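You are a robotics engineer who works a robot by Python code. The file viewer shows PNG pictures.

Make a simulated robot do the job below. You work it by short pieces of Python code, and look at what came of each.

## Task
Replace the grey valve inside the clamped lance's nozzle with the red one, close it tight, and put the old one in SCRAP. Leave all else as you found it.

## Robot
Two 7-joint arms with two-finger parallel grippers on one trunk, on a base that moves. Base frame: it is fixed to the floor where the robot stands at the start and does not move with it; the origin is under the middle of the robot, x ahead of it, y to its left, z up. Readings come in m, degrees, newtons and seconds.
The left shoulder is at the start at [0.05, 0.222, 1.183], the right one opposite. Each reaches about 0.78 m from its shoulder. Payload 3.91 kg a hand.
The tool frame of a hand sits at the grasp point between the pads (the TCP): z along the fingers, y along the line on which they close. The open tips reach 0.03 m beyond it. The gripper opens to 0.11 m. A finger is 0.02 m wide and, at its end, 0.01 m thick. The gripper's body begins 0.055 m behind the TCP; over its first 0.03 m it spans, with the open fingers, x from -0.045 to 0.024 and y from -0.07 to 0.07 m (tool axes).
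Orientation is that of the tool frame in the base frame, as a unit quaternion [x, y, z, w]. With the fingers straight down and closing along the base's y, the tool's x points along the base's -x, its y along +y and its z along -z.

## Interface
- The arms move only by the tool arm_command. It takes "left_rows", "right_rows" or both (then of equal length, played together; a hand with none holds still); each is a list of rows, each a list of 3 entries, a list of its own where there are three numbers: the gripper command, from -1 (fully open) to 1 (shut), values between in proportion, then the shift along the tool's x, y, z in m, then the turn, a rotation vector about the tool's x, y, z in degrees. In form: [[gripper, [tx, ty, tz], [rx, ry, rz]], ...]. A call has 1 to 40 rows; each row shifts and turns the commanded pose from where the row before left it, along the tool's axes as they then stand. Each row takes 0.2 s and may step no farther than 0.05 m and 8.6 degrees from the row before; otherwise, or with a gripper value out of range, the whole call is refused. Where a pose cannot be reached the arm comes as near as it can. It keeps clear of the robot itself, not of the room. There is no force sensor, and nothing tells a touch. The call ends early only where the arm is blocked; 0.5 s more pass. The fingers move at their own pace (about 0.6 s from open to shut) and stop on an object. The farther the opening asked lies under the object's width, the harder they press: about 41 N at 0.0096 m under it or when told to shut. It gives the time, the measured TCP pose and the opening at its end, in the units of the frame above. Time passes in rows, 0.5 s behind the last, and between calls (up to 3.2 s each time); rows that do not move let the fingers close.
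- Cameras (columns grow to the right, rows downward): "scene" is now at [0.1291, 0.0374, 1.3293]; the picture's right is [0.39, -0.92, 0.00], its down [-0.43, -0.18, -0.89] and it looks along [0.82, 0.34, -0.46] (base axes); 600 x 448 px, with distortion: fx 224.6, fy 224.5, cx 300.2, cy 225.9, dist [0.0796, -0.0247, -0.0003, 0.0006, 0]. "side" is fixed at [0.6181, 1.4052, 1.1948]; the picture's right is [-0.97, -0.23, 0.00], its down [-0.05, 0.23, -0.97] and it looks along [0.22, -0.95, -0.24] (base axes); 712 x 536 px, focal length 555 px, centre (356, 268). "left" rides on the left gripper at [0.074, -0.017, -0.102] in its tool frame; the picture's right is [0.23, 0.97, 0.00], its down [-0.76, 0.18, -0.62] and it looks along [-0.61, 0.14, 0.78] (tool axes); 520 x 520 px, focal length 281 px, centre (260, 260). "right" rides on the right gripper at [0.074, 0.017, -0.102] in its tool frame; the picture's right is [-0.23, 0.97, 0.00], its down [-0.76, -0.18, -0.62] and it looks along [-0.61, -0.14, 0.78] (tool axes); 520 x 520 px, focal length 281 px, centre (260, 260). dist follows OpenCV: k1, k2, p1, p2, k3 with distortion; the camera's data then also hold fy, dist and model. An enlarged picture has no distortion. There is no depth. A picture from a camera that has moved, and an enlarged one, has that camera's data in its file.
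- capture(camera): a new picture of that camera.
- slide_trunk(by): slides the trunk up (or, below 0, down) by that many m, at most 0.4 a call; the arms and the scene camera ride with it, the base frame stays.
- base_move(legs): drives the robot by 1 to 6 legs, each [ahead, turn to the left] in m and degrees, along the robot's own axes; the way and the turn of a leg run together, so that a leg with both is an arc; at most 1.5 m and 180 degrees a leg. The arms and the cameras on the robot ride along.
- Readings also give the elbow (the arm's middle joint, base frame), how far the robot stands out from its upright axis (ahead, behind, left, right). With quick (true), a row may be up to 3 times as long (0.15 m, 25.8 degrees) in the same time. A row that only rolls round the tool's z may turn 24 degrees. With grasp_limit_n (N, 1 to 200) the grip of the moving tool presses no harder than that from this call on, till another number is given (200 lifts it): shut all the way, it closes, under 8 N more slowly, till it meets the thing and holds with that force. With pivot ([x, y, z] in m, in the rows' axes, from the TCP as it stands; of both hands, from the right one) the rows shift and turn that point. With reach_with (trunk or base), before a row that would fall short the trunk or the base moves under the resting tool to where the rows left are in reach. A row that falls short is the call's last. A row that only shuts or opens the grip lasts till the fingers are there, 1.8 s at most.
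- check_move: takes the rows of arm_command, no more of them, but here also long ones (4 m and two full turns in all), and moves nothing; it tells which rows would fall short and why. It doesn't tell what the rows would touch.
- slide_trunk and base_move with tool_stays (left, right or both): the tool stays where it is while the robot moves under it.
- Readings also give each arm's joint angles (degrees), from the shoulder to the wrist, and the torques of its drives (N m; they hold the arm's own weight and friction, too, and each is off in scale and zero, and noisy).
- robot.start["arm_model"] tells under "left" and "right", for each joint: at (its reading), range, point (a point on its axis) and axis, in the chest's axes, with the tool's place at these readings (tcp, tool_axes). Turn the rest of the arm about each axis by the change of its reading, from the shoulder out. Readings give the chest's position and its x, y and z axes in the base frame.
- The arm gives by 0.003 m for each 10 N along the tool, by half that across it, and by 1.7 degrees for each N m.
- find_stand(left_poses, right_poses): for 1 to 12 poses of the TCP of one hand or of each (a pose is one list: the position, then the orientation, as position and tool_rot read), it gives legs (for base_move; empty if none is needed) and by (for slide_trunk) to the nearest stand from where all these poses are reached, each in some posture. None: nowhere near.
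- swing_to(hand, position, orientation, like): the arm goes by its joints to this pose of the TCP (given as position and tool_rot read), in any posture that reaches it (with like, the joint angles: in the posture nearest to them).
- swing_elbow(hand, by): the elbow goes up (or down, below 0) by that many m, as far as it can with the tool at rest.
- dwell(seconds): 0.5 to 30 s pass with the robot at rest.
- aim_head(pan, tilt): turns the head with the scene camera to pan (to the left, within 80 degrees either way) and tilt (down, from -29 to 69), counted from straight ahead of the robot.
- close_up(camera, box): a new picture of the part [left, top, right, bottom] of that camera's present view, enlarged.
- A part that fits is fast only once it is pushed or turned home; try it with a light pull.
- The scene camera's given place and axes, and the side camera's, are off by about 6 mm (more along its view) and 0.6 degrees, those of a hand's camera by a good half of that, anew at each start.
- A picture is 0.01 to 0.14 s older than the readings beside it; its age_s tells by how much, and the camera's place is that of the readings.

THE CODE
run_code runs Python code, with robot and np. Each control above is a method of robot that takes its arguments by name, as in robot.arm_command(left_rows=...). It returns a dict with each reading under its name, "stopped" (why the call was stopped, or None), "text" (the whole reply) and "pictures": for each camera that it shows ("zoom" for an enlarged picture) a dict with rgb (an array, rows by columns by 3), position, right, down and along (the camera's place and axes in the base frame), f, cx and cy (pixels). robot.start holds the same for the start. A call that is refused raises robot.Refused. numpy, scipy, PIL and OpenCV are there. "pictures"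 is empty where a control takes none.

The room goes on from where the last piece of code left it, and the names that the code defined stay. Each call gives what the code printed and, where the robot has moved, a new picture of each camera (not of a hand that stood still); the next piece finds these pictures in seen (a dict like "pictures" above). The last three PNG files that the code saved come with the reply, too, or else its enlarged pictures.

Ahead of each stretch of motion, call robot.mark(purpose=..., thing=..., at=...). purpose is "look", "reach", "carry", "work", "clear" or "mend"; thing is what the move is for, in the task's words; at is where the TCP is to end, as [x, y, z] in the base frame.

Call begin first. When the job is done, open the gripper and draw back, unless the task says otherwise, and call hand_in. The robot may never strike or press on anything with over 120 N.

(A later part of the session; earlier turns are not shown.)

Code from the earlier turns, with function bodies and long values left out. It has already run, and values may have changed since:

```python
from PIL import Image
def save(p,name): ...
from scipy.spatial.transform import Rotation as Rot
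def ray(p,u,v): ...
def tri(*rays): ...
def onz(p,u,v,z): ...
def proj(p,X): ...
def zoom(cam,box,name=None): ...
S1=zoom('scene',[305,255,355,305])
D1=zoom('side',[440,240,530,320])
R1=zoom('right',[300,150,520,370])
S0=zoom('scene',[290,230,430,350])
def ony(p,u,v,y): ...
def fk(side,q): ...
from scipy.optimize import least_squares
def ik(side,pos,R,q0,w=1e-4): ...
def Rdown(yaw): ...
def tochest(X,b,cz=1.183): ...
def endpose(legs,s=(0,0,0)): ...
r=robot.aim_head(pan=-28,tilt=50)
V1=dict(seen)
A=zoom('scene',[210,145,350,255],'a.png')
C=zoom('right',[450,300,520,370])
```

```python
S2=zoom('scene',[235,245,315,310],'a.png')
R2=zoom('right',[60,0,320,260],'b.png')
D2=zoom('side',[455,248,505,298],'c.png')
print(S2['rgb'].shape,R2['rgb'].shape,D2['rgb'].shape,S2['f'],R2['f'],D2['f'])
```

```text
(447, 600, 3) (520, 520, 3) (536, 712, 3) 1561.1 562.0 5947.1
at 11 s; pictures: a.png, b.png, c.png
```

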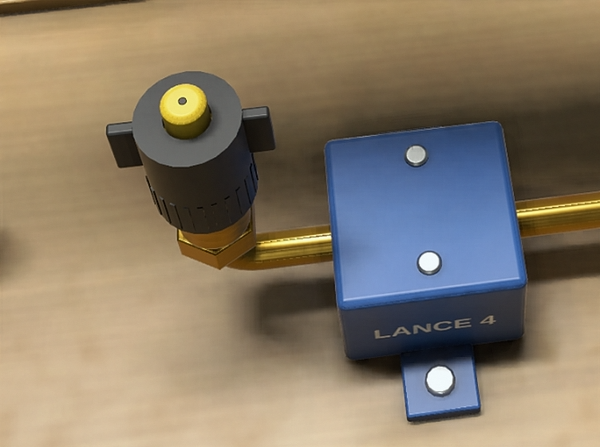

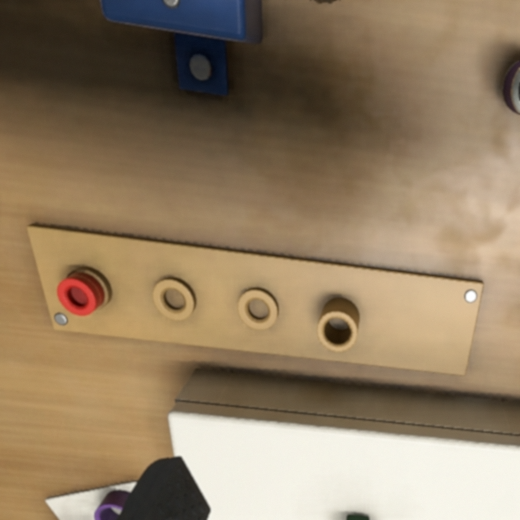

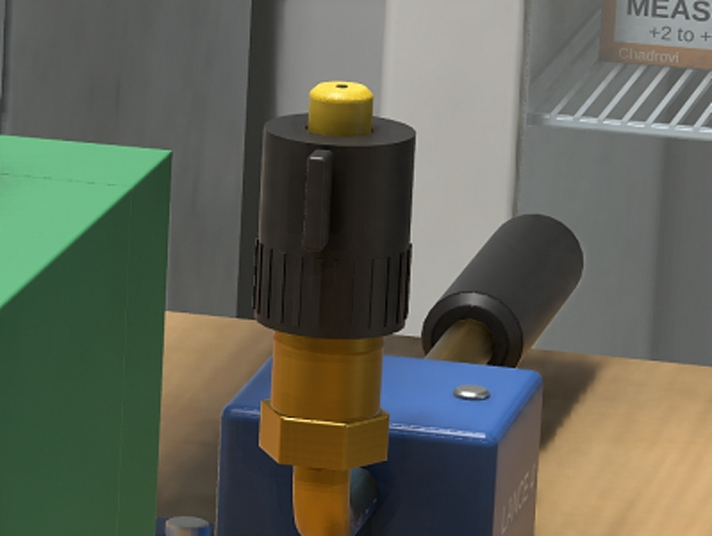

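```python
OBS=[]  # (cam id, picture, {name:(u,v)}, sigma px)
def add(cam,p,d,s=1.0): OBS.append((cam,{k:v for k,v in p.items() if k!='rgb'},d,s))
add('scene',S0,dict(tip=(185,139),cs1=(244.5,267),cs2=(264.5,236),fs=(227,323),red=(406,190),r3=(347,181),r2=(294,160),cup=(245.5,121),rs1=(162,129.5)))
add('scene',S1,dict(tip=(287,102),cs1=(428,408),cs2=(476,335),rs1=(230,82),cup=(432.5,69),r2=(546,154)),2)
add('side',D1,dict(tip=(314,107),cs1=(394.5,298),fs=(455,409),bs=(217,382)),1.5)
add('right',R1,dict(tip=(474,244),fs=(248,61),red=(77,342),r3=(142,324),r2=(210,322),rs2=(38.5,345.5)))
add('scene',A,dict(red=(437,317),r3=(363.5,338),r2=(290,345),cup=(211,332.5),rs1=(96,397),rs2=(462.5,307.5)))
add('scene',S2,dict(tip=(182.5,101),cs1=(429,262),cs2=(416,155),fs=(440,380)),1.5)
add('right',R2,dict(red=(78,295),r3=(173.5,299.5),r2=(258,309),cup=(338,331),rs1=(471,296),rs2=(61.5,318.5),bs=(200,67.5)))
CAMS=['scene','side','right','left']
CAL={c:np.zeros(6) for c in CAMS}; PT={}
def corr(p,c,e=None):
    e=CAL[c] if e is None else e
    M=np.array([p['right'],p['down'],p['along']],float).T
    U,_,Vt=np.linalg.svd(M);M=U@Vt
    q=dict(p); q['position']=np.array(p['position'])+M@e[:3]
    M2=M@Rot.from_rotvec(e[3:]).as_matrix()
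    q['right'],q['down'],q['along']=M2.T
    return q
TOOLOBS=[] # (cam, picture-in-tool-frame, X in tool frame, uv, sigma)
def BA(verbose=True,extra=None):
    names=sorted({n for o in OBS for n in o[2]})
    names=[n for n in names if sum(n in o[2] for o in OBS)>1]
    for n in names:
        if n not in PT: PT[n]=tri(*[ray(corr(o[1],o[0]),*o[2][n]) for o in OBS if n in o[2]])[0]
    x0=np.r_[np.concatenate([CAL[c] for c in CAMS]),np.concatenate([PT[n] for n in names]),np.zeros(6*len(OBS))]
    nn=24+3*len(names)
    def f(x,rep=False):
        res=[]
        for i,c in enumerate(CAMS):
            st,sr=(0.005,0.007) if c in('scene','side') else (0.0025,0.004)
            res+= list(x[6*i:6*i+3]/st)+list(x[6*i+3:6*i+6]/sr)
        Pp={n:x[24+3*j:27+3*j] for j,n in enumerate(names)}
        for k,(c,p,d,s) in enumerate(OBS):
            i=CAMS.index(c); ek=x[nn+6*k:nn+6*k+6]
            res+=list(ek[:3]/0.0003)+list(ek[3:]/0.001)
            q=corr(p,c,x[6*i:6*i+6]+ek)
            for n,uv in d.items():
                if n in Pp:
                    e=proj(q,Pp[n])-uv; res+=list(e/s)
                    if rep and np.linalg.norm(e)>2*s: print('  res',k,c,n,e.round(1))
        if extra: res+=list(extra({c:x[6*i:6*i+6] for i,c in enumerate(CAMS)},Pp))
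        return np.array(res)
    s=least_squares(f,x0,x_scale=0.001)
    cov=np.linalg.inv(s.jac.T@s.jac); sg=np.sqrt(np.diag(cov))
    for i,c in enumerate(CAMS): CAL[c]=s.x[6*i:6*i+6]
    for j,n in enumerate(names): PT[n]=s.x[24+3*j:27+3*j]
    f(s.x,True)
    if verbose:
        print('cost',s.cost,len(s.fun))
        for i,c in enumerate(CAMS): print(c,(CAL[c][:3]*1000).round(1),np.degrees(CAL[c][3:]).round(2),(sg[6*i:6*i+3]*1000).round(1))
        for j,n in enumerate(names): print(n,PT[n],(sg[24+3*j:27+3*j]*1000).round(1))
BA()
s2=corr(S2,'scene'); d2=corr(D2,'side'); T=PT['tip']
def side_z(p,v,u,X):  # height and lateral offset at the axis' distance
    o,d=ray(p,u,v); t=np.linalg.norm((X-o)[:2])/np.linalg.norm(d[:2]); return o+d*t
for nm,u,v in (('cap top L',264,129),('cap top R',416,136),('cap bot L',254,316),('cap bot R',408,324),('tip L',309,100),('tip R',373,100),('body L',273,360),('body R',381,362),('hex top',260,412)):
    print(nm,side_z(d2,v,u,T))
zc=side_z(d2,132,340,T)[2]
wl=onz(s2,107,130,zc-0.002); wr=onz(s2,269,110,zc-0.002); print(wl,wr,np.linalg.norm(wl-wr),np.degrees(np.arctan2(*(wl-wr)[1::-1])))
print(onz(s2,186,118,zc),np.linalg.norm(onz(s2,133,120,zc)-onz(s2,241,116,zc)))
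```

```text
cost 17.47389185237528 150
scene [-10.5   2.2  -8.9] [-0.79 -0.03 -0.1 ] [2.7 2.6 2.1]
side [0.8 1.4 0.1] [-0.16  0.04  0.12] [4.3 4.3 4.5]
right [ 0.3 -1.3 -2.4] [-0.02  0.2   0.22] [1.9 1.8 1.8]
left [ 0. -0. -0.] [-0.  0.  0.] [2.5 2.5 2.5]
bs [0.6516 0.094  0.8037] [1.5 1.8 2.6]
cs1 [0.5914 0.1074 0.8424] [1.6 1.8 2.3]
cs2 [0.6284 0.1001 0.8428] [2.  1.8 2.8]
cup [0.7757 0.1478 0.8343] [1.7 1.8 2.7]
fs [0.5687 0.1116 0.8045] [1.5 1.7 2.3]
r2 [0.7669 0.0984 0.8116] [1.7 1.8 2.5]
r3 [0.7576 0.0492 0.8109] [1.6 1.8 2.5]
red [0.748  0.0003 0.8254] [1.6 1.9 2.5]
rs1 [0.7698 0.2285 0.8062] [1.8 1.8 2.9]
rs2 [ 0.7659 -0.0267  0.806 ] [1.7 1.9 2.6]
tip [0.6221 0.1676 0.9228] [1.7 1.9 2.2]
cap top L [0.6377 0.1677 0.9129]
cap top R [0.6068 0.1676 0.9129]
cap bot L [0.6379 0.1677 0.8725]
cap bot R [0.6063 0.1676 0.8725]
tip L [0.6288 0.1676 0.9195]
tip R [0.6159 0.1676 0.9201]
body L [0.6335 0.1677 0.8631]
body R [0.6113 0.1676 0.864 ]
hex top [0.6357 0.1677 0.8516]
[0.6272 0.1897 0.911 ] [0.6189 0.1448 0.911 ] 0.045676950057788074 79.54713704909453
[0.6226 0.1678 0.913 ] 0.030388960604534897
at 11 s; pictures: none, as the robot has not moved
```

```python
from scipy.spatial.transform import Slerp
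from scipy.interpolate import CubicSpline, PchipInterpolator
ST={'last':r}
def meas(side,r=None):
    r=r or ST['last']
    return np.array(r[side+'_position'],float),Rot.from_quat(r[side+'_tool_rot']).as_matrix()
def yawof(R): return np.degrees(np.arctan2(R[1,1],R[0,1]))-90
CMD={s:meas(s) for s in('left','right')}
GR={'left':-1.0,'right':-1.0}
def gw(w): return float(np.clip(1-2*w/0.11,-1,1))
def torows(side,poses,grips):
    p,R=CMD[side]; rows=[]
    for (p2,R2),g in zip(poses,grips):
        t=R.T@(p2-p); rv=Rot.from_matrix(R.T@R2).as_rotvec(degrees=True)
        t=np.where(abs(t)<2e-6,0,t); rv=np.where(abs(rv)<2e-3,0,rv)
        rows.append([float(g),[float(a) for a in t],[float(a) for a in rv]]); p,R=p2,R2
    return rows
def ease(n,k=2):
    w=np.minimum(np.minimum(np.arange(1,n+1),np.arange(n,0,-1)),k+1)/(k+1.0); return np.cumsum(w)/w.sum()
def path(side,wps,R1=None,dyaw=None,g=None,v=0.04,w=8.3,k=2,gspan=(0,1),rspan=(0,1),n=None,start=None):
    """smooth path through waypoints; turn either to R1 or by dyaw about base z"""
    p0,R0=start or CMD[side]
    P=np.array([p0]+[np.array(a,float) for a in wps])
    seg=np.linalg.norm(np.diff(P,axis=0),axis=1)+1e-9; s=np.r_[0,np.cumsum(seg)]/seg.sum()
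    cur=PchipInterpolator(s,P,axis=0)
    if dyaw is not None:
        Rz=Rot.from_euler('z',dyaw,degrees=True); rest=Rot.identity() if R1 is None else Rot.from_matrix((Rz.as_matrix()@R0).T@R1)
        Rf=lambda u:(Rot.from_euler('z',dyaw*u,degrees=True)*Rot.from_matrix(R0)*Rot.from_rotvec(rest.as_rotvec()*u)).as_matrix()
    else:
        rv=np.zeros(3) if R1 is None else Rot.from_matrix(R0.T@R1).as_rotvec()
        Rf=lambda u:R0@Rot.from_rotvec(rv*u).as_matrix()
    sp=lambda u,a:float(np.clip((u-a[0])/(a[1]-a[0]),0,1))
    for m in ([n] if n else range(1,200)):
        us=ease(m,k); poses=[(cur(u),Rf(sp(u,rspan))) for u in us]
        pp=[(p0,R0)]+poses
        if all(np.linalg.norm(b[0]-a[0])<=v and np.degrees(Rot.from_matrix(a[1].T@b[1]).magnitude())<=w for a,b in zip(pp,pp[1:])): break
    g0=GR[side]; g=g0 if g is None else g
    return poses,[g0+(g-g0)*sp(u,gspan) for u in us]
def show(r,sides=('right',)):
    for s in sides:
        p,R=meas(s,r)
        print(s,'t',r['time_s'],'pos',p,'err mm',((p-CMD[s][0])*1000).round(1),'yaw',round(yawof(R),1),'rot err',Rot.from_matrix(R@CMD[s][1].T).as_rotvec(degrees=True).round(2),'w',r[s+'_grip_width'])
        print('   q',r[s+'_joint angles'],'tau',r[s+'_joint torques'],'chest',r['chest position'],'stopped',r['stopped'])
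def play(side,poses,grips,quiet=False,**kw):
    r=None
    for i in range(0,len(poses),40):
        rows=torows(side,poses[i:i+40],grips[i:i+40])
        r=robot.arm_command(**{side+'_rows':rows},**kw)
        ST['last']=r; CMD[side]=poses[i:i+40][-1]; GR[side]=grips[i:i+40][-1]
        if r['stopped'] or 'short' in r['text']:
            print(r['text']); 
            if r['stopped']: CMD[side]=meas(side)
            break
    if not quiet: show(r,(side,))
    return r
def chk(side,poses,grips):
    print(robot.check_move(**{side+'_rows':torows(side,poses[:40],grips[:40])})['text'])
N=PT['tip'].copy()
ps,gs=path('right',[[N[0],N[1],0.985]],R1=Rdown(-115),dyaw=-124.3,g=gw(0.06))
print(len(ps)); chk('right',ps,gs)
robot.mark(purpose='reach',thing="the nozzle's cap",at=[N[0],N[1],0.908])
r=play('right',ps,gs); print(r['text'])
```

```text
17
every row is in reach
right t 14.4 pos [0.6208 0.1672 0.9856] err mm [-1.3 -0.4  0.6] yaw -114.9 rot err [-0.29 -0.18  0.09] w 0.0599
   q [81.2, 28.0, -82.5, 117.8, -95.3, 96.8, 33.3] tau [10.87, 1.27, 5.14, 2.76, 0.01, 0.21, -0.08] chest [0.2734, 0.1705, 1.182] stopped None
time_s: 14.4
left_position: [0.5516, 0.4608, 1.0423]
left_tool_rot: [-0.082, 0.997, 0.001, -0.001]
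left_grip_width: 0.1099
left_joint angles: [-29.5, 127.2, 31.3, 131.2, 112.7, -66.9, 55.9]
left_joint torques: [7.73, 4.23, 4.3, -2.4, 0.02, 0.05, 0.04]
left_elbow: [0.353, 0.6392, 1.3387]
right_position: [0.6208, 0.1672, 0.9856]
right_tool_rot: [0.843, 0.538, 0.0, 0.003]
right_grip_width: 0.0599
right_joint angles: [81.2, 28.0, -82.5, 117.8, -95.3, 96.8, 33.3]
right_joint torques: [10.87, 1.27, 5.14, 2.76, 0.01, 0.21, -0.08]
right_elbow: [0.642, -0.1175, 1.1429]
right joints allow a turn about the tool's z of: [140.0, -200.0]
trunk travel left (down, up): [-0.425, 0.057]
robot x, y, heading: [0.2738, 0.1666, 9.5]
stands out: [0.425, 0.293, 0.525, 0.403]
chest position: [0.2734, 0.1705, 1.182]
chest axes: [[0.9867, 0.1628, 0.0001], [-0.1628, 0.9867, 0.0], [0.0, 0.0, 1.0]]
head pan, tilt: [-28.1, 50.0]
at 14 s; pictures: scene, right, side
```

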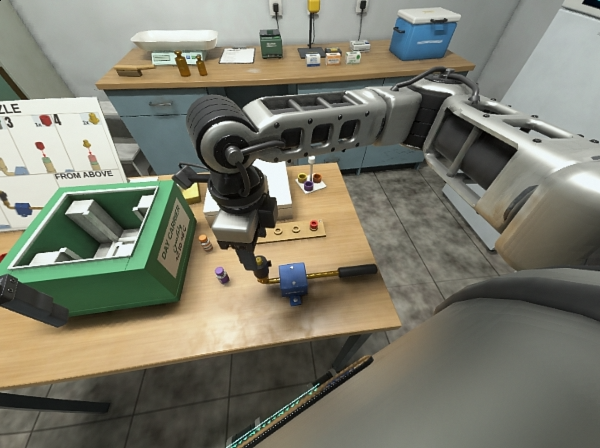

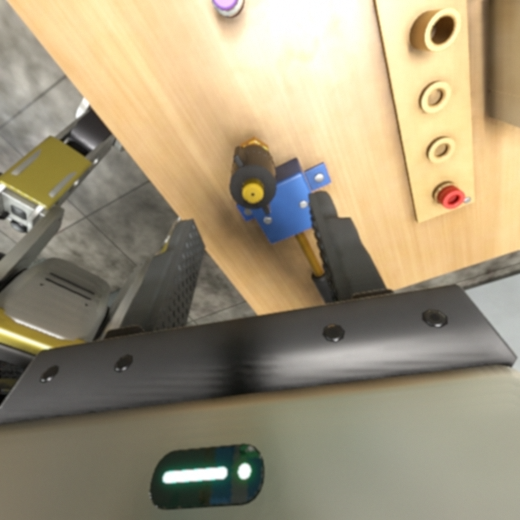

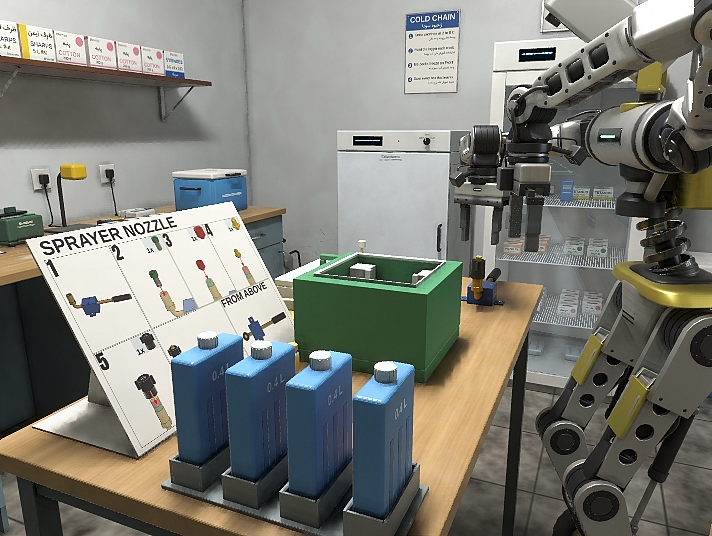

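```python
R3=zoom('right',[210,130,340,260],'a.png')
R4=zoom('right',[300,0,520,220],'b.png')
D3=zoom('side',[440,215,530,305],'c.png')
M3=meas('right')
```

```text
at 14 s; pictures: a.png, b.png, c.png
```

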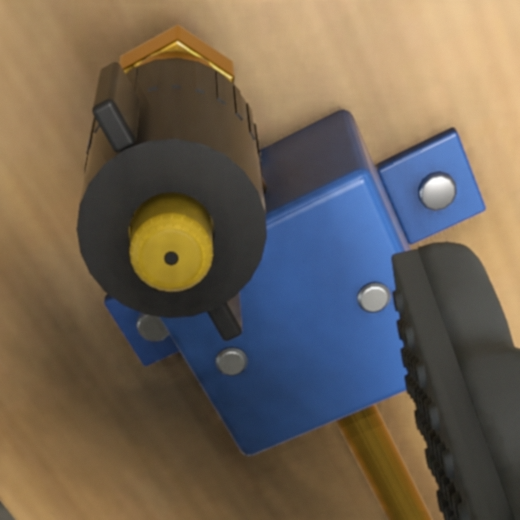

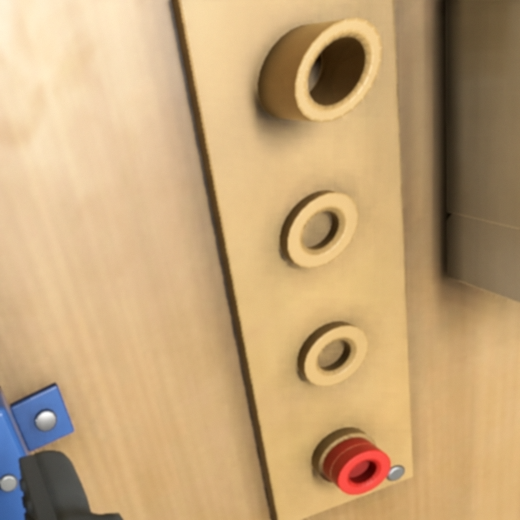

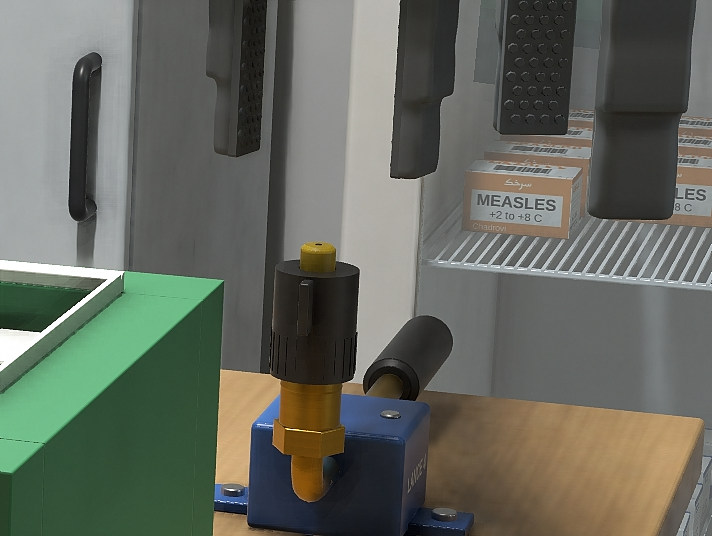

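```python
add('right',R3,dict(tip=(171,258),cs1=(231.5,362),cs2=(374,297.5),bs=(437.5,192)),1.5)
add('right',R4,dict(cup=(339,69),r2=(322,230),r3=(335,354),red=(363,471),rs2=(395.5,472.5),bs=(45,421),cs2=(8.5,483)),1.0)
BA()
from PIL import ImageDraw
def overlay(p,c,pts,name,circles=(),lines=()):
    im=Image.fromarray(p['rgb']); d=ImageDraw.Draw(im); q=corr(p,c)
    for X in pts:
        u,v=proj(q,X); d.line([u-3,v,u+3,v],fill=(255,0,255)); d.line([u,v-3,u,v+3],fill=(255,0,255))
    for X,rad in circles:
        for a in np.linspace(0,2*np.pi,48,endpoint=False):
            u,v=proj(q,np.array(X)+rad*np.array([np.cos(a),np.sin(a),0])); d.point([u,v],fill=(0,255,255)); d.point([u+1,v],fill=(0,255,255))
    for a,b in lines: d.line(list(proj(q,a))+list(proj(q,b)),fill=(0,255,0))
    im.save(name)
def tips(M,w): return [M[0]+M[1]@np.array([sx*0.01,sy*w/2,0.03]) for sx in(-1,1) for sy in(-1,1)]
R5=zoom('right',[160,130,340,310])
overlay(R5,'right',tips(M3,0.0599),'a.png',circles=[([*PT['tip'][:2],PT['tip'][2]-0.010],0.0153)])
D4=zoom('side',[455,215,505,265]); overlay(D4,'side',tips(M3,0.0599),'b.png')
```

```text
res 6 right bs [ 0.2 -2.1]
cost 27.807610876153532 184
scene [-9.4  2.  -9.2] [-0.83 -0.25 -0.22] [1.7 2.  2. ]
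side [1.3 2.1 0.5] [-0.11  0.05  0.14] [4.2 4.2 4.4]
right [ 4.  -1.8 -1.7] [-0.06 -0.04  0.14] [0.7 1.3 1.6]
left [-0. -0.  0.] [-0.  0.  0.] [2.5 2.5 2.5]
bs [0.6511 0.0968 0.8049] [0.4 0.6 2.2]
cs1 [0.5907 0.108  0.843 ] [0.4 0.5 2. ]
cs2 [0.6283 0.1009 0.8427] [0.4 0.5 2. ]
cup [0.7774 0.1498 0.8321] [0.7 0.6 2.3]
fs [0.5683 0.1123 0.805 ] [0.5 0.6 2. ]
r2 [0.7678 0.0999 0.8105] [0.5 0.6 2.2]
r3 [0.7585 0.0507 0.81  ] [0.6 0.6 2.2]
red [0.7486 0.0018 0.8251] [0.6 0.7 2.2]
rs1 [0.7704 0.2305 0.8049] [1.  0.7 2.6]
rs2 [ 0.766 -0.025  0.806] [0.7 0.8 2.2]
tip [0.6215 0.1683 0.923 ] [0.4 0.5 1.9]
at 14 s; pictures: a.png, b.png
```

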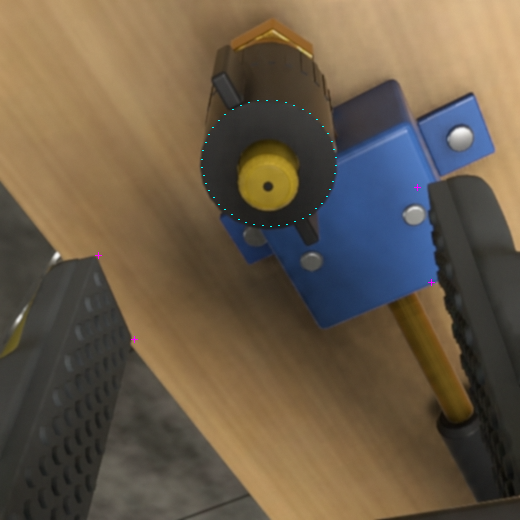

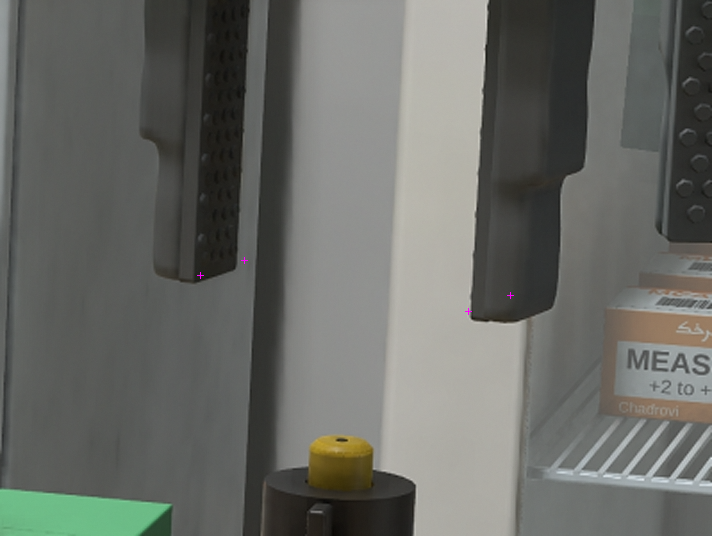

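```python
N=PT['tip'].copy()
CMD['right']=meas('right')
ps,gs=path('right',[[N[0],N[1],0.95],[N[0],N[1],0.912]],R1=Rdown(-115),g=gw(0.044),v=0.025)
r=play('right',ps,gs)
M4=meas('right')
R6=zoom('right',[180,200,360,380]); overlay(R6,'right',tips(M4,r['right_grip_width'])+[N],'a.png',circles=[([N[0],N[1],N[2]-0.010],0.0153)])
D5=zoom('side',[455,243,505,293]); overlay(D5,'side',tips(M4,r['right_grip_width'])+[N],'b.png')
```

```text
right t 15.6 pos [0.6222 0.1688 0.9106] err mm [ 0.7  0.5 -1.4] yaw -114.9 rot err [0.11 0.47 0.09] w 0.0441
   q [73.5, 28.0, -88.9, 114.9, -105.5, 89.9, 31.0] tau [10.94, -0.05, 4.91, 3.62, -0.07, 0.13, 0.03] chest [0.2735, 0.1705, 1.182] stopped None
at 16 s; pictures: scene, right, side, a.png, b.png
```

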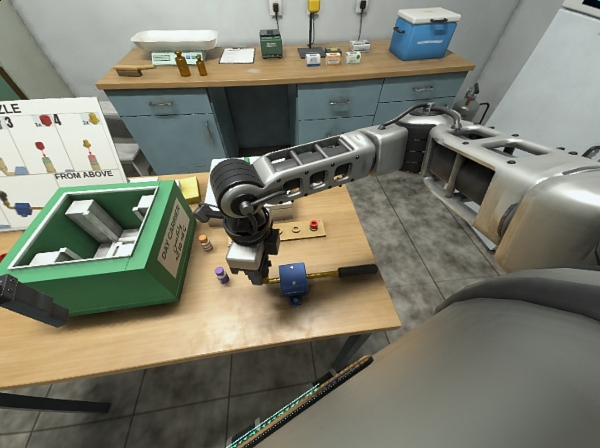

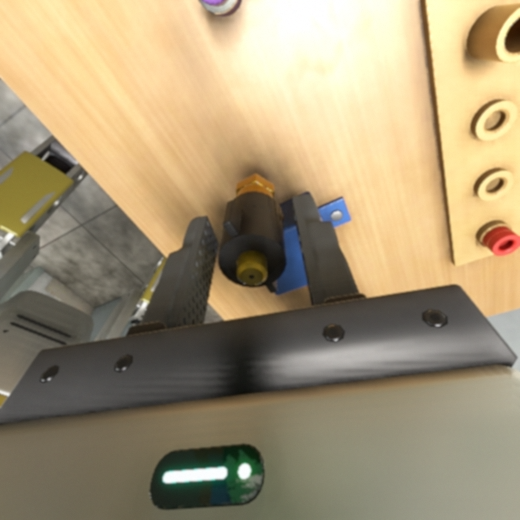

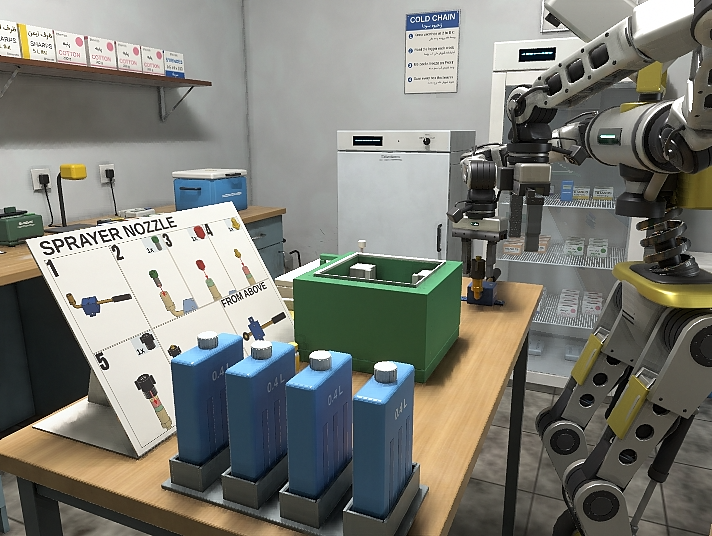

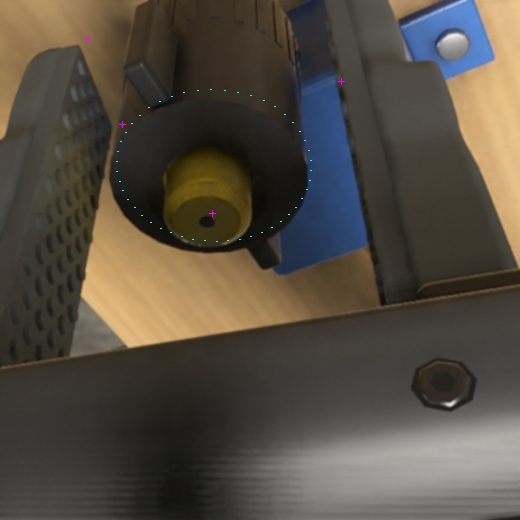

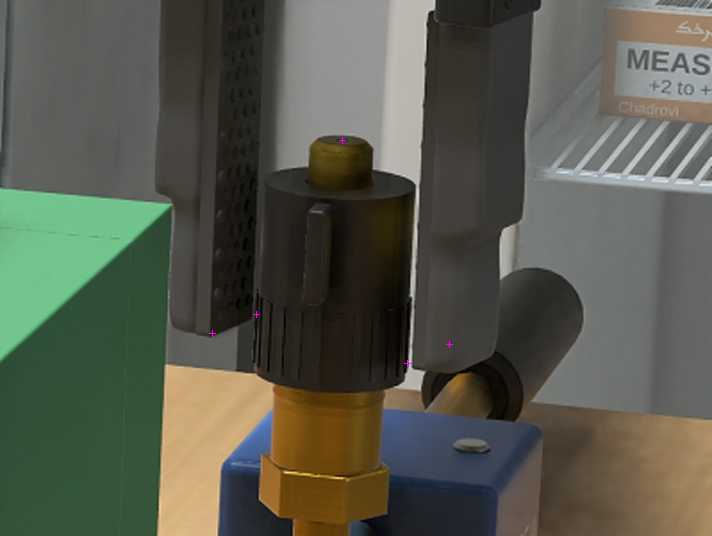

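```python
rr=robot.close_up(camera='right',box=[180,160,360,340]); print(rr.keys()); print(rr['text'])
R7=rr['pictures']['zoom']
def camtool(side):
    p=robot.start['pictures'][side]; M=meas(side,robot.start)
    C=np.array([p['right'],p['down'],p['along']]).T
    return M[1].T@(p['position']-M[0]),M[1].T@C
CT={s:camtool(s) for s in('left','right')}
print(CT['right'])
def toolfrom(p,side='right'):
    C=np.array([p['right'],p['down'],p['along']]).T
    R=C@CT[side][1].T; U,_,Vt=np.linalg.svd(R);R=U@Vt
    return p['position']-R@CT[side][0],R
for nm,p,M in(('R3',R3,M3),('R6',R6,M4),('R7',R7,M4),('seen',seen['right'],M4),('call',r['pictures']['right'],M4),('V1',V1['right'],M4)):
    t=toolfrom(p); print(nm,t[0],M[0],Rot.from_matrix(t[1]@M[1].T).as_rotvec(degrees=True),p['age_s'])
overlay(R7,'right',tips(toolfrom(R7),r['right_grip_width'])+[N],'a.png',circles=[([N[0],N[1],N[2]-0.010],0.0153)])
```

```text
dict_keys(['stopped', 'text', '2.89 times; it has an f, cx and cy of its own', 'pictures'])
2.89 times; it has an f, cx and cy of its own
(array([ 0.074 ,  0.0161, -0.1025]), array([[-0.2305, -0.7629, -0.6038],
       [ 0.973 , -0.1806, -0.1434],
       [ 0.0004, -0.6208,  0.784 ]]))
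Traceback (most recent call last):
  File "code19", line 14, in <module>
    for nm,p,M in(('R3',R3,M3),('R6',R6,M4),('R7',R7,M4),('seen',seen['right'],M4),('call',r['pictures']['right'],M4),('V1',V1['right'],M4)):
                                                                                           ~~~~~~~~~~~~~^^^^^^^^^
KeyError: 'right'
at 16 s; pictures: 051_zoom.png
```

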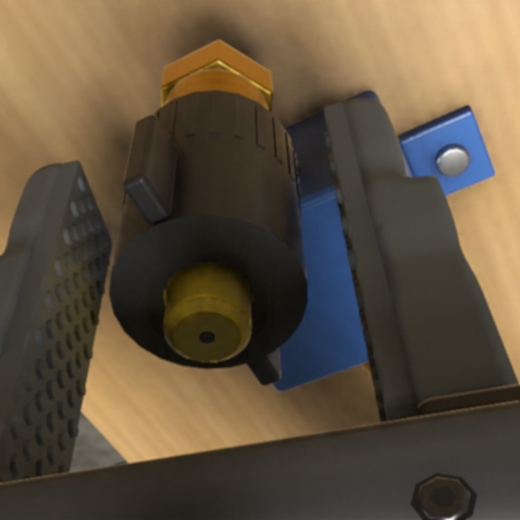

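```python
def intool(p,M):
    C=np.array([p['right'],p['down'],p['along']]).T
    return M[1].T@(p['position']-M[0]),Rot.from_matrix(CT['right'][1]@(M[1].T@C).T).as_rotvec(degrees=True)
M1=(np.array([0.738,0.1845,1.0589]),Rot.from_quat([-0.081,0.997,0,0]).as_matrix())
for nm,p,M in(('R2',R2,M1),('R3',R3,M3),('R6',R6,M4),('R7',R7,M4),('seen',seen['right'],M4)):
    print(nm,intool(p,M),p['position'],p['age_s'])
rr=robot.capture(camera='right'); print(rr['text'],rr.keys())
print(rr['pictures']['right']['position'])
print(fk('right',r['right_joint angles'])[0][:3,3]@np.array(r['chest axes'])+r['chest position'])
```

```text
R2 (array([ 0.0737,  0.0174, -0.1004]), array([0.0302, 0.1507, 0.3025])) [0.6625 0.1898 1.1593] 0.046
R3 (array([ 0.0753,  0.0182, -0.1024]), array([-0.1847,  0.115 ,  0.2534])) [0.6687 0.2283 1.0878] 0.044
R6 (array([ 0.0747,  0.0163, -0.1025]), array([-0.0703,  0.2253,  0.0857])) [0.6693 0.2295 1.0128] 0.041
R7 (array([ 0.0747,  0.0163, -0.1025]), array([-0.0703,  0.2253,  0.0857])) [0.6693 0.2295 1.0128] 0.041
seen (array([ 0.0747,  0.0163, -0.1025]), array([-0.0703,  0.2253,  0.0857])) [0.6693 0.2295 1.0128] 0.041
taken dict_keys(['stopped', 'text', 'taken', 'pictures'])
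[0.6693 0.2295 1.0128]
[0.6231 0.1703 0.91  ]
at 16 s; pictures: none, as the robot has not moved
```

```python
F1=zoom('right',[165,195,251,281],'a.png')
F2=zoom('right',[270,175,356,261],'b.png')
F3=zoom('right',[210,210,296,296],'c.png')
```

```text
at 16 s; pictures: a.png, b.png, c.png
```

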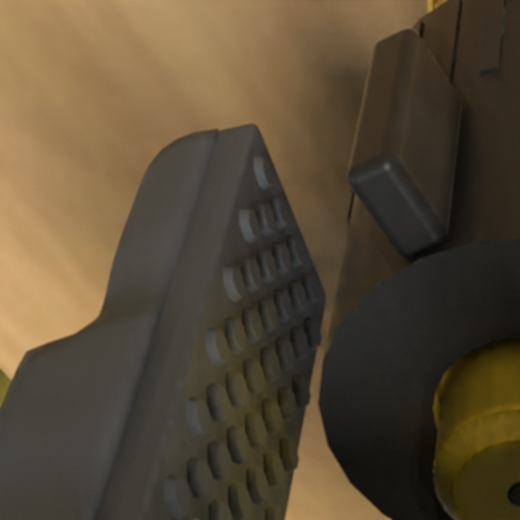

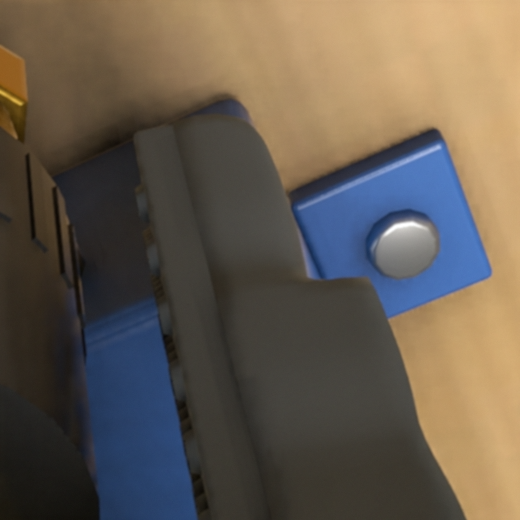

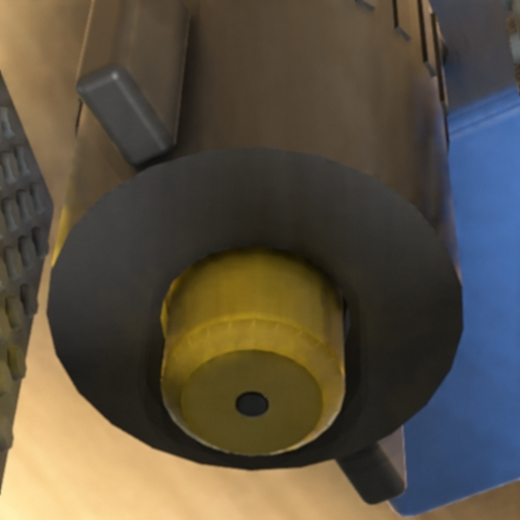

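```python
def mount(side):
    sg=1 if side=='right' else -1
    a=np.radians(13.25)*sg; t=np.radians(38.5)
    rad=np.array([np.cos(a),np.sin(a),0]); right=np.array([-np.sin(a),np.cos(a),0])
    along=-rad*np.sin(t)+np.array([0,0,np.cos(t)]); down=np.cross(along,right)
    return np.array([0.0742,0.017*sg,-0.102]),np.array([right,down,along]).T
CT={s:mount(s) for s in('left','right')}; print(CT['right'])
def avgpose(p,M,side='right'):
    t=toolfrom(p,side)
    return (t[0]+M[0])/2, Rot.from_matrix([t[1],M[1]]).mean().as_matrix()
def ptool(p,side='right'):
    q={k:p[k] for k in('f','cx','cy','rgb') if k in p}; q['position']=CT[side][0]; q['right'],q['down'],q['along']=CT[side][1].T; return q
def pworld(p,M,side='right'):
    q={k:p[k] for k in('f','cx','cy','rgb') if k in p}; q['position']=M[0]+M[1]@CT[side][0]; q['right'],q['down'],q['along']=(M[1]@CT[side][1]).T; return q
HOBS={} # key -> [side, pose, [(pic,{name:uv},sigma)]]
FOBS=[] # side, pic, sx, sy, width, uv, sigma
def hadd(key,side,M,p,d,s=1.0):
    if key not in HOBS: HOBS[key]=[side,avgpose(p,M,side),[]]
    HOBS[key][2].append(({k:p[k] for k in('f','cx','cy')},d,s))
M0=meas('right',robot.start)
old=[o for o in OBS if o[0]=='right']; OBS=[o for o in OBS if o[0]!='right']
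for o,key,M in zip(old,('m0','m1','m3','m3'),(M0,M1,M3,M3)): hadd(key,'right',M,o[1],o[2],o[3])
hadd('m4','right',M4,F3,dict(tip=(252.5,404)),2); hadd('m4','right',M4,F2,dict(bs=(406,248)),3)
for p,sx,sy,w,uv,s in((F1,1,-1,0.0441,(256,124),2),(F1,-1,-1,0.0441,(326,298),3),(F2,1,1,0.0441,(133,131),2),(R5,1,-1,0.0599,(98,257),1.5),(R5,-1,-1,0.0599,(134,340),2),(R3,1,1,0.0599,(391,254),2),(R2,1,-1,0.11,(181,457),1.5),(R2,-1,-1,0.11,(210,510),1.5),(R1,1,1,0.11,(139,76),1.5),(R1,-1,1,0.11,(141,160),3)):
    FOBS.append(('right',{k:p[k] for k in('f','cx','cy')},sx,sy,w,uv,s))
SF=[('m3',D4,0.0599,[(1,1,(196,282)),(-1,1,(237,269)),(1,-1,(471,320))]),('m4',D5,0.0441,[(1,1,(211,336)),(-1,1,(252,322)),(1,-1,(413,370))])]
FG=np.array([0.01,0.03,0.0]); POSE={}
def BA(verbose=True):
    global FG
    alld=[o[2] for o in OBS]+[d for h in HOBS.values() for _,d,_ in h[2]]
    names=sorted({n for d in alld for n in d}); names=[n for n in names if sum(n in d for d in alld)>1]
    keys=list(HOBS)
    for n in names:
        if n not in PT: PT[n]=tri(*([ray(corr(o[1],o[0]),*o[2][n]) for o in OBS if n in o[2]]+[ray(corr(pworld(p,h[1],h[0]),h[0]),*d[n]) for h in HOBS.values() for p,d,_ in h[2] if n in d]))[0]
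    x0=np.r_[np.concatenate([CAL[c] for c in CAMS]),np.concatenate([PT[n] for n in names]),FG,np.zeros(6*(len(OBS)+len(keys)))]
    nn=24+3*len(names)+3
    def f(x,rep=False):
        res=[]; E={c:x[6*i:6*i+6] for i,c in enumerate(CAMS)}
        for c in CAMS:
            st,sr=(0.006,0.008) if c in('scene','side') else (0.003,0.005)
            res+= list(E[c][:3]/st)+list(E[c][3:]/sr)
        Pp={n:x[24+3*j:27+3*j] for j,n in enumerate(names)}
        fg=x[nn-3:nn]; res+=list((fg-[0.01,0.03,0])/[0.0007,0.0007,0.001])
        def one(tag,q,X,uv,s):
            e=proj(q,X)-uv; res.extend(e/s)
            if rep and np.linalg.norm(e)>2.2*s: print('  res',tag,e.round(1))
        for k,(c,p,d,s) in enumerate(OBS):
            ek=x[nn+6*k:nn+6*k+6]; sc_=1 if c=='scene' else 0.1
            res+=list(ek[:3]/0.0006/sc_)+list(ek[3:]/0.002/sc_)
            q=corr(p,c,E[c]+ek)
            for n,uv in d.items():
                if n in Pp: one((k,c,n),q,Pp[n],uv,s)
        Ms={}
        for k,key in enumerate(keys):
            side,M,L=HOBS[key]; ek=x[nn+6*(k+len(OBS)):][:6]
            res+=list(ek[:3]/0.0004)+list(ek[3:]/0.0017)
            Ms[key]=M2=(M[0]+ek[:3],Rot.from_rotvec(ek[3:]).as_matrix()@M[1])
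            for p,d,s in L:
                q=corr(pworld(p,M2,side),side,E[side])
                for n,uv in d.items():
                    if n in Pp: one((key,n),q,Pp[n],uv,s)
        for side,p,sx,sy,w,uv,s in FOBS:
            one(('fing',sx,sy,w),corr(ptool(p,side),side,E[side]),[sx*fg[0],sy*(w/2+fg[2]),fg[1]],uv,s)
        for key,p,w,L in SF:
            q=corr(p,'side',E['side'])
            for sx,sy,uv in L: one(('sf',key,sx,sy),q,Ms[key][0]+Ms[key][1]@np.array([sx*fg[0],sy*(w/2+fg[2]),fg[1]]),uv,2.5)
        if rep: POSE.update(Ms)
        return np.array(res)
    s=least_squares(f,x0,x_scale=0.001)
    cov=np.linalg.inv(s.jac.T@s.jac); sg=np.sqrt(np.diag(cov))
    for i,c in enumerate(CAMS): CAL[c]=s.x[6*i:6*i+6]
    for j,n in enumerate(names): PT[n]=s.x[24+3*j:27+3*j]
    FG=s.x[nn-3:nn]; f(s.x,True)
    if verbose:
        print('cost',s.cost,len(s.fun),'FG',FG)
        for i,c in enumerate(CAMS): print(c,(CAL[c][:3]*1000).round(1),np.degrees(CAL[c][3:]).round(2),(sg[6*i:6*i+3]*1000).round(1))
        for j,n in enumerate(names): print(n,PT[n],(sg[24+3*j:27+3*j]*1000).round(1))
BA()
M=POSE['m4']; print('pose',M[0],'tip in tool',M[1].T@(PT['tip']-M[0]), 'tilt',M[1][:,2])
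```

```text
(array([ 0.0742,  0.017 , -0.102 ]), array([[-0.2292, -0.7618, -0.6059],
       [ 0.9734, -0.1794, -0.1427],
       [ 0.    , -0.6225,  0.7826]]))
cost 28.436527026041382 223 FG [0.0097 0.0301 0.0007]
scene [-10.1   2.3  -7.7] [-0.75 -0.19 -0.14] [1.9 2.1 2. ]
side [0.6 2.2 1.9] [-0.07  0.1   0.05] [4.4 4.7 4.3]
right [ 3.8 -2.3 -1.2] [-0.08  0.03  0.3 ] [0.3 0.5 0.8]
left [-0.  0.  0.] [ 0. -0.  0.] [3. 3. 3.]
bs [0.6507 0.0972 0.8066] [0.4 0.6 1.1]
cs1 [0.5908 0.1087 0.8444] [0.4 0.5 0.9]
cs2 [0.6281 0.1015 0.8441] [0.4 0.5 1. ]
cup [0.7758 0.1497 0.8347] [0.7 0.5 1.5]
fs [0.5684 0.113  0.8068] [0.5 0.6 1. ]
r2 [0.7664 0.1003 0.813 ] [0.6 0.6 1.3]
r3 [0.7571 0.0513 0.8123] [0.6 0.6 1.3]
red [0.7472 0.0027 0.8271] [0.6 0.7 1.2]
rs1 [0.7696 0.2301 0.8072] [1.1 0.7 2. ]
rs2 [ 0.7644 -0.0238  0.8084] [0.7 0.8 1.4]
tip [0.6216 0.1686 0.9241] [0.3 0.4 0.8]
pose [0.622  0.1692 0.9109] tip in tool [-0.0008 -0.0003 -0.0132] tilt [-0.0088  0.0018 -1.    ]
at 16 s; pictures: none, as the robot has not moved
```

```python
N=PT['tip'].copy()
robot.mark(purpose='work',thing="the nozzle's cap (unscrew)",at=[N[0],N[1],0.9135])
p0,R0=CMD['right']
pc=np.array([N[0]-0.0004,N[1]-0.0004,0.912]); CMD_keep=None
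ps=[(p0,R0)]; gs=[1.0]
ps2,gs2=path('right',[pc+[0,0,0.0015]],dyaw=194,w=8.5,k=2)
ps+=ps2; gs+=[1.0]*len(ps2)
print(len(ps)); chk('right',ps,gs)
r=play('right',ps,gs)
D6=zoom('side',[455,243,505,293],'b.png'); R8=zoom('right',[180,160,360,340],'a.png')
```

```text
26
every row is in reach
right t 21.4 pos [0.6212 0.1685 0.9132] err mm [ 0.   0.3 -0.3] yaw 78.9 rot err [-0.07  0.09 -0.12] w 0.0296
   q [85.7, 27.3, -101.3, 115.6, -99.2, 79.8, -159.8] tau [13.39, 1.34, 7.13, 2.42, -0.26, -0.31, -0.07] chest [0.2717, 0.1696, 1.1812] stopped None
at 21 s; pictures: scene, right, side, b.png, a.png
```

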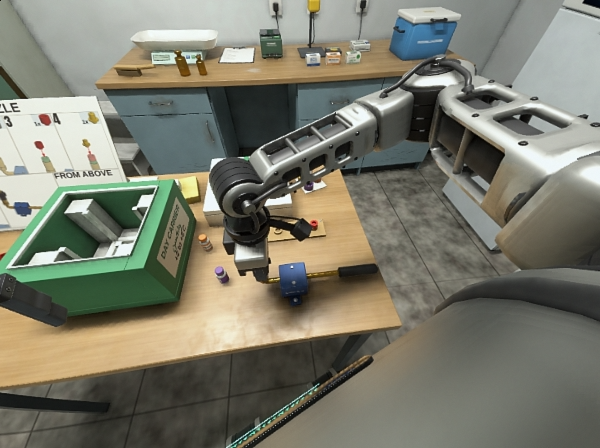

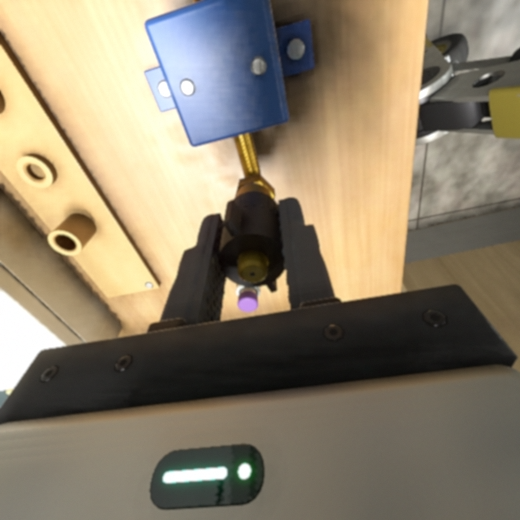

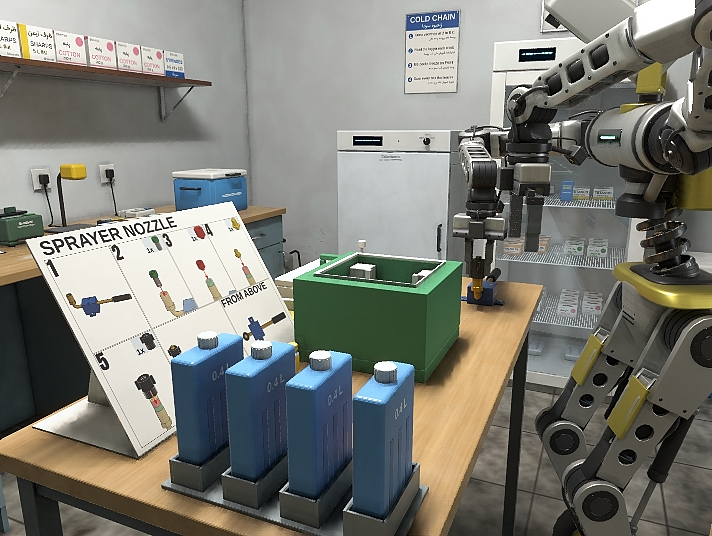

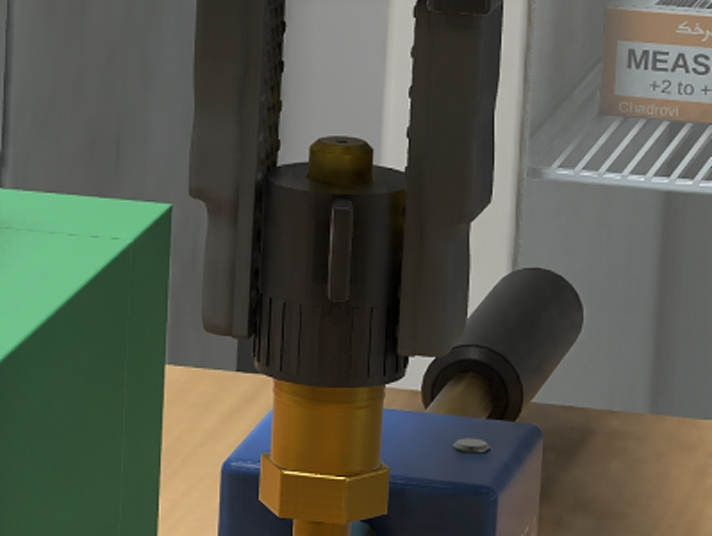

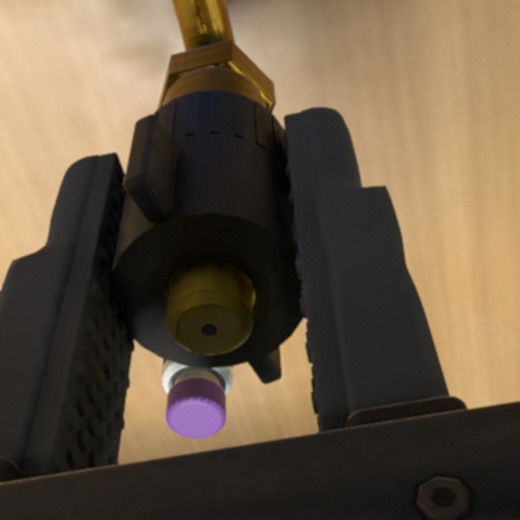

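```python
def roll(side,dyaw,g0,g1=None,step=23.5):
    p,R=CMD[side]
    for m in range(1,60):
        us=ease(m,1)
        if np.max(np.diff(np.r_[0,us]))*abs(dyaw)<=step: break
    poses=[(p,Rot.from_euler('z',dyaw*u,degrees=True).as_matrix()@R) for u in us]
    return poses,[g0]*m
M5=meas('right')
hadd('m5','right',M5,R8,dict(tip=(208,329)),1.5)
R9=zoom('right',[130,0,330,200],'c.png')
ps,gs=roll('right',-324,gw(0.06))
ps=[CMD['right']]+ps; gs=[gw(0.06)]+gs
chk('right',ps,gs)
r=play('right',ps,gs)
M6=meas('right'); R10=zoom('right',[180,160,360,340],'a.png'); R11=robot.capture(camera='right')['pictures']['right']
```

```text
every row is in reach
right t 25.2 pos [0.6215 0.1689 0.9143] err mm [0.3 0.7 0.8] yaw -245.4 rot err [ 0.22  0.13 -0.41] w 0.0595
   q [63.0, 27.0, -77.3, 115.4, -111.7, 99.5, 158.5] tau [10.45, -0.18, 4.76, 3.82, -0.02, 0.25, 0.04] chest [0.2717, 0.17, 1.1845] stopped None
at 25 s; pictures: scene, right, side, c.png, a.png
```

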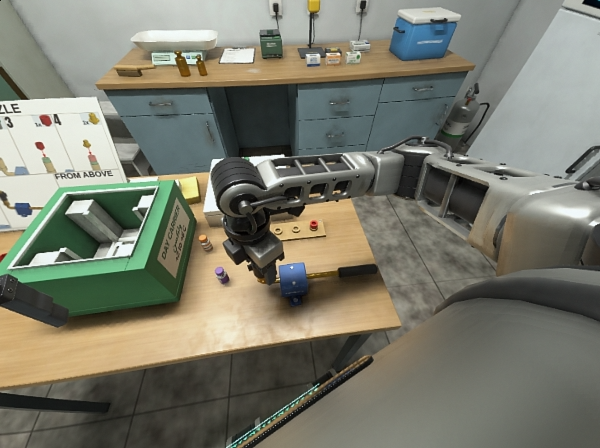

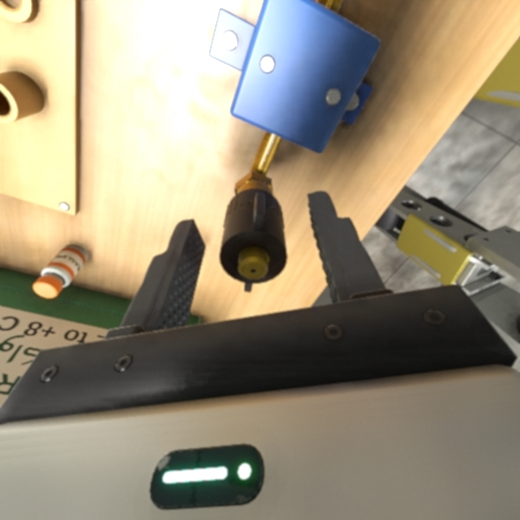

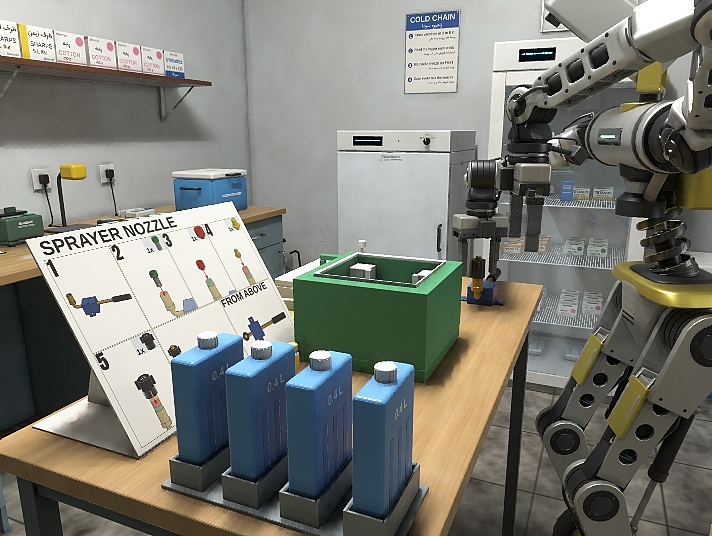

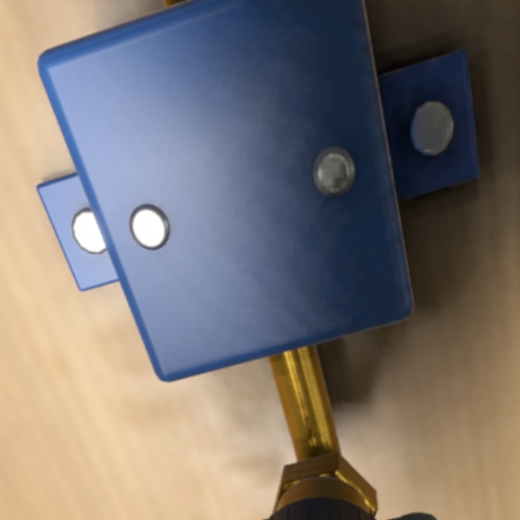

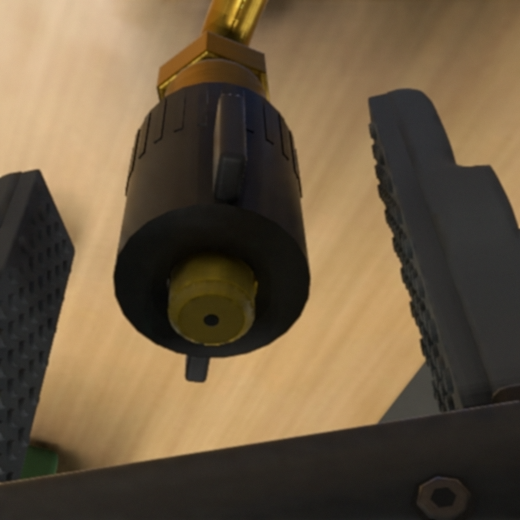

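```python
hadd('m5','right',M5,R9,dict(cs2=(149,227),cs1=(333.5,171),fs=(432,128)),1.5)
hadd('m6','right',M6,R10,dict(tip=(211.5,320)),1.5)
hadd('m6','right',M6,R11,dict(cs2=(267.5,64),cs1=(333.5,97),bs=(231,41),rs1=(64,207)),0.8)
p0,R0=CMD['right']
ps2,gs2=path('right',[p0+[0,0,0.0018]],dyaw=324,w=8.58,k=1)
print(len(ps2))
ps=[(p0,R0)]+ps2; gs=[1.0]*len(ps)
if len(ps)>39:
    ps2,gs2=path('right',[p0+[0,0,0.0018]],dyaw=324,w=8.58,k=0); ps=[(p0,R0)]+ps2
ps+=[(ps[-1][0]+[0,0,0.0025],ps[-1][1])]; gs=[1.0]*len(ps)
print(len(ps)); chk('right',ps,gs)
r=play('right',ps,gs)
D7=zoom('side',[455,243,505,293],'b.png'); R12=zoom('right',[180,160,360,340],'a.png')
```

```text
39
40
every row is in reach
right t 33.7 pos [0.6228 0.1686 0.9148] err mm [ 1.6  0.4 -3. ] yaw 79.1 rot err [0.09 0.07 0.13] w 0.0299
   q [85.5, 27.3, -101.0, 115.4, -99.3, 79.9, -160.5] tau [12.74, 2.3, 5.73, 2.09, -0.19, 0.3, -0.06] chest [0.2723, 0.1698, 1.1849] stopped None
at 34 s; pictures: scene, right, side, b.png, a.png
```

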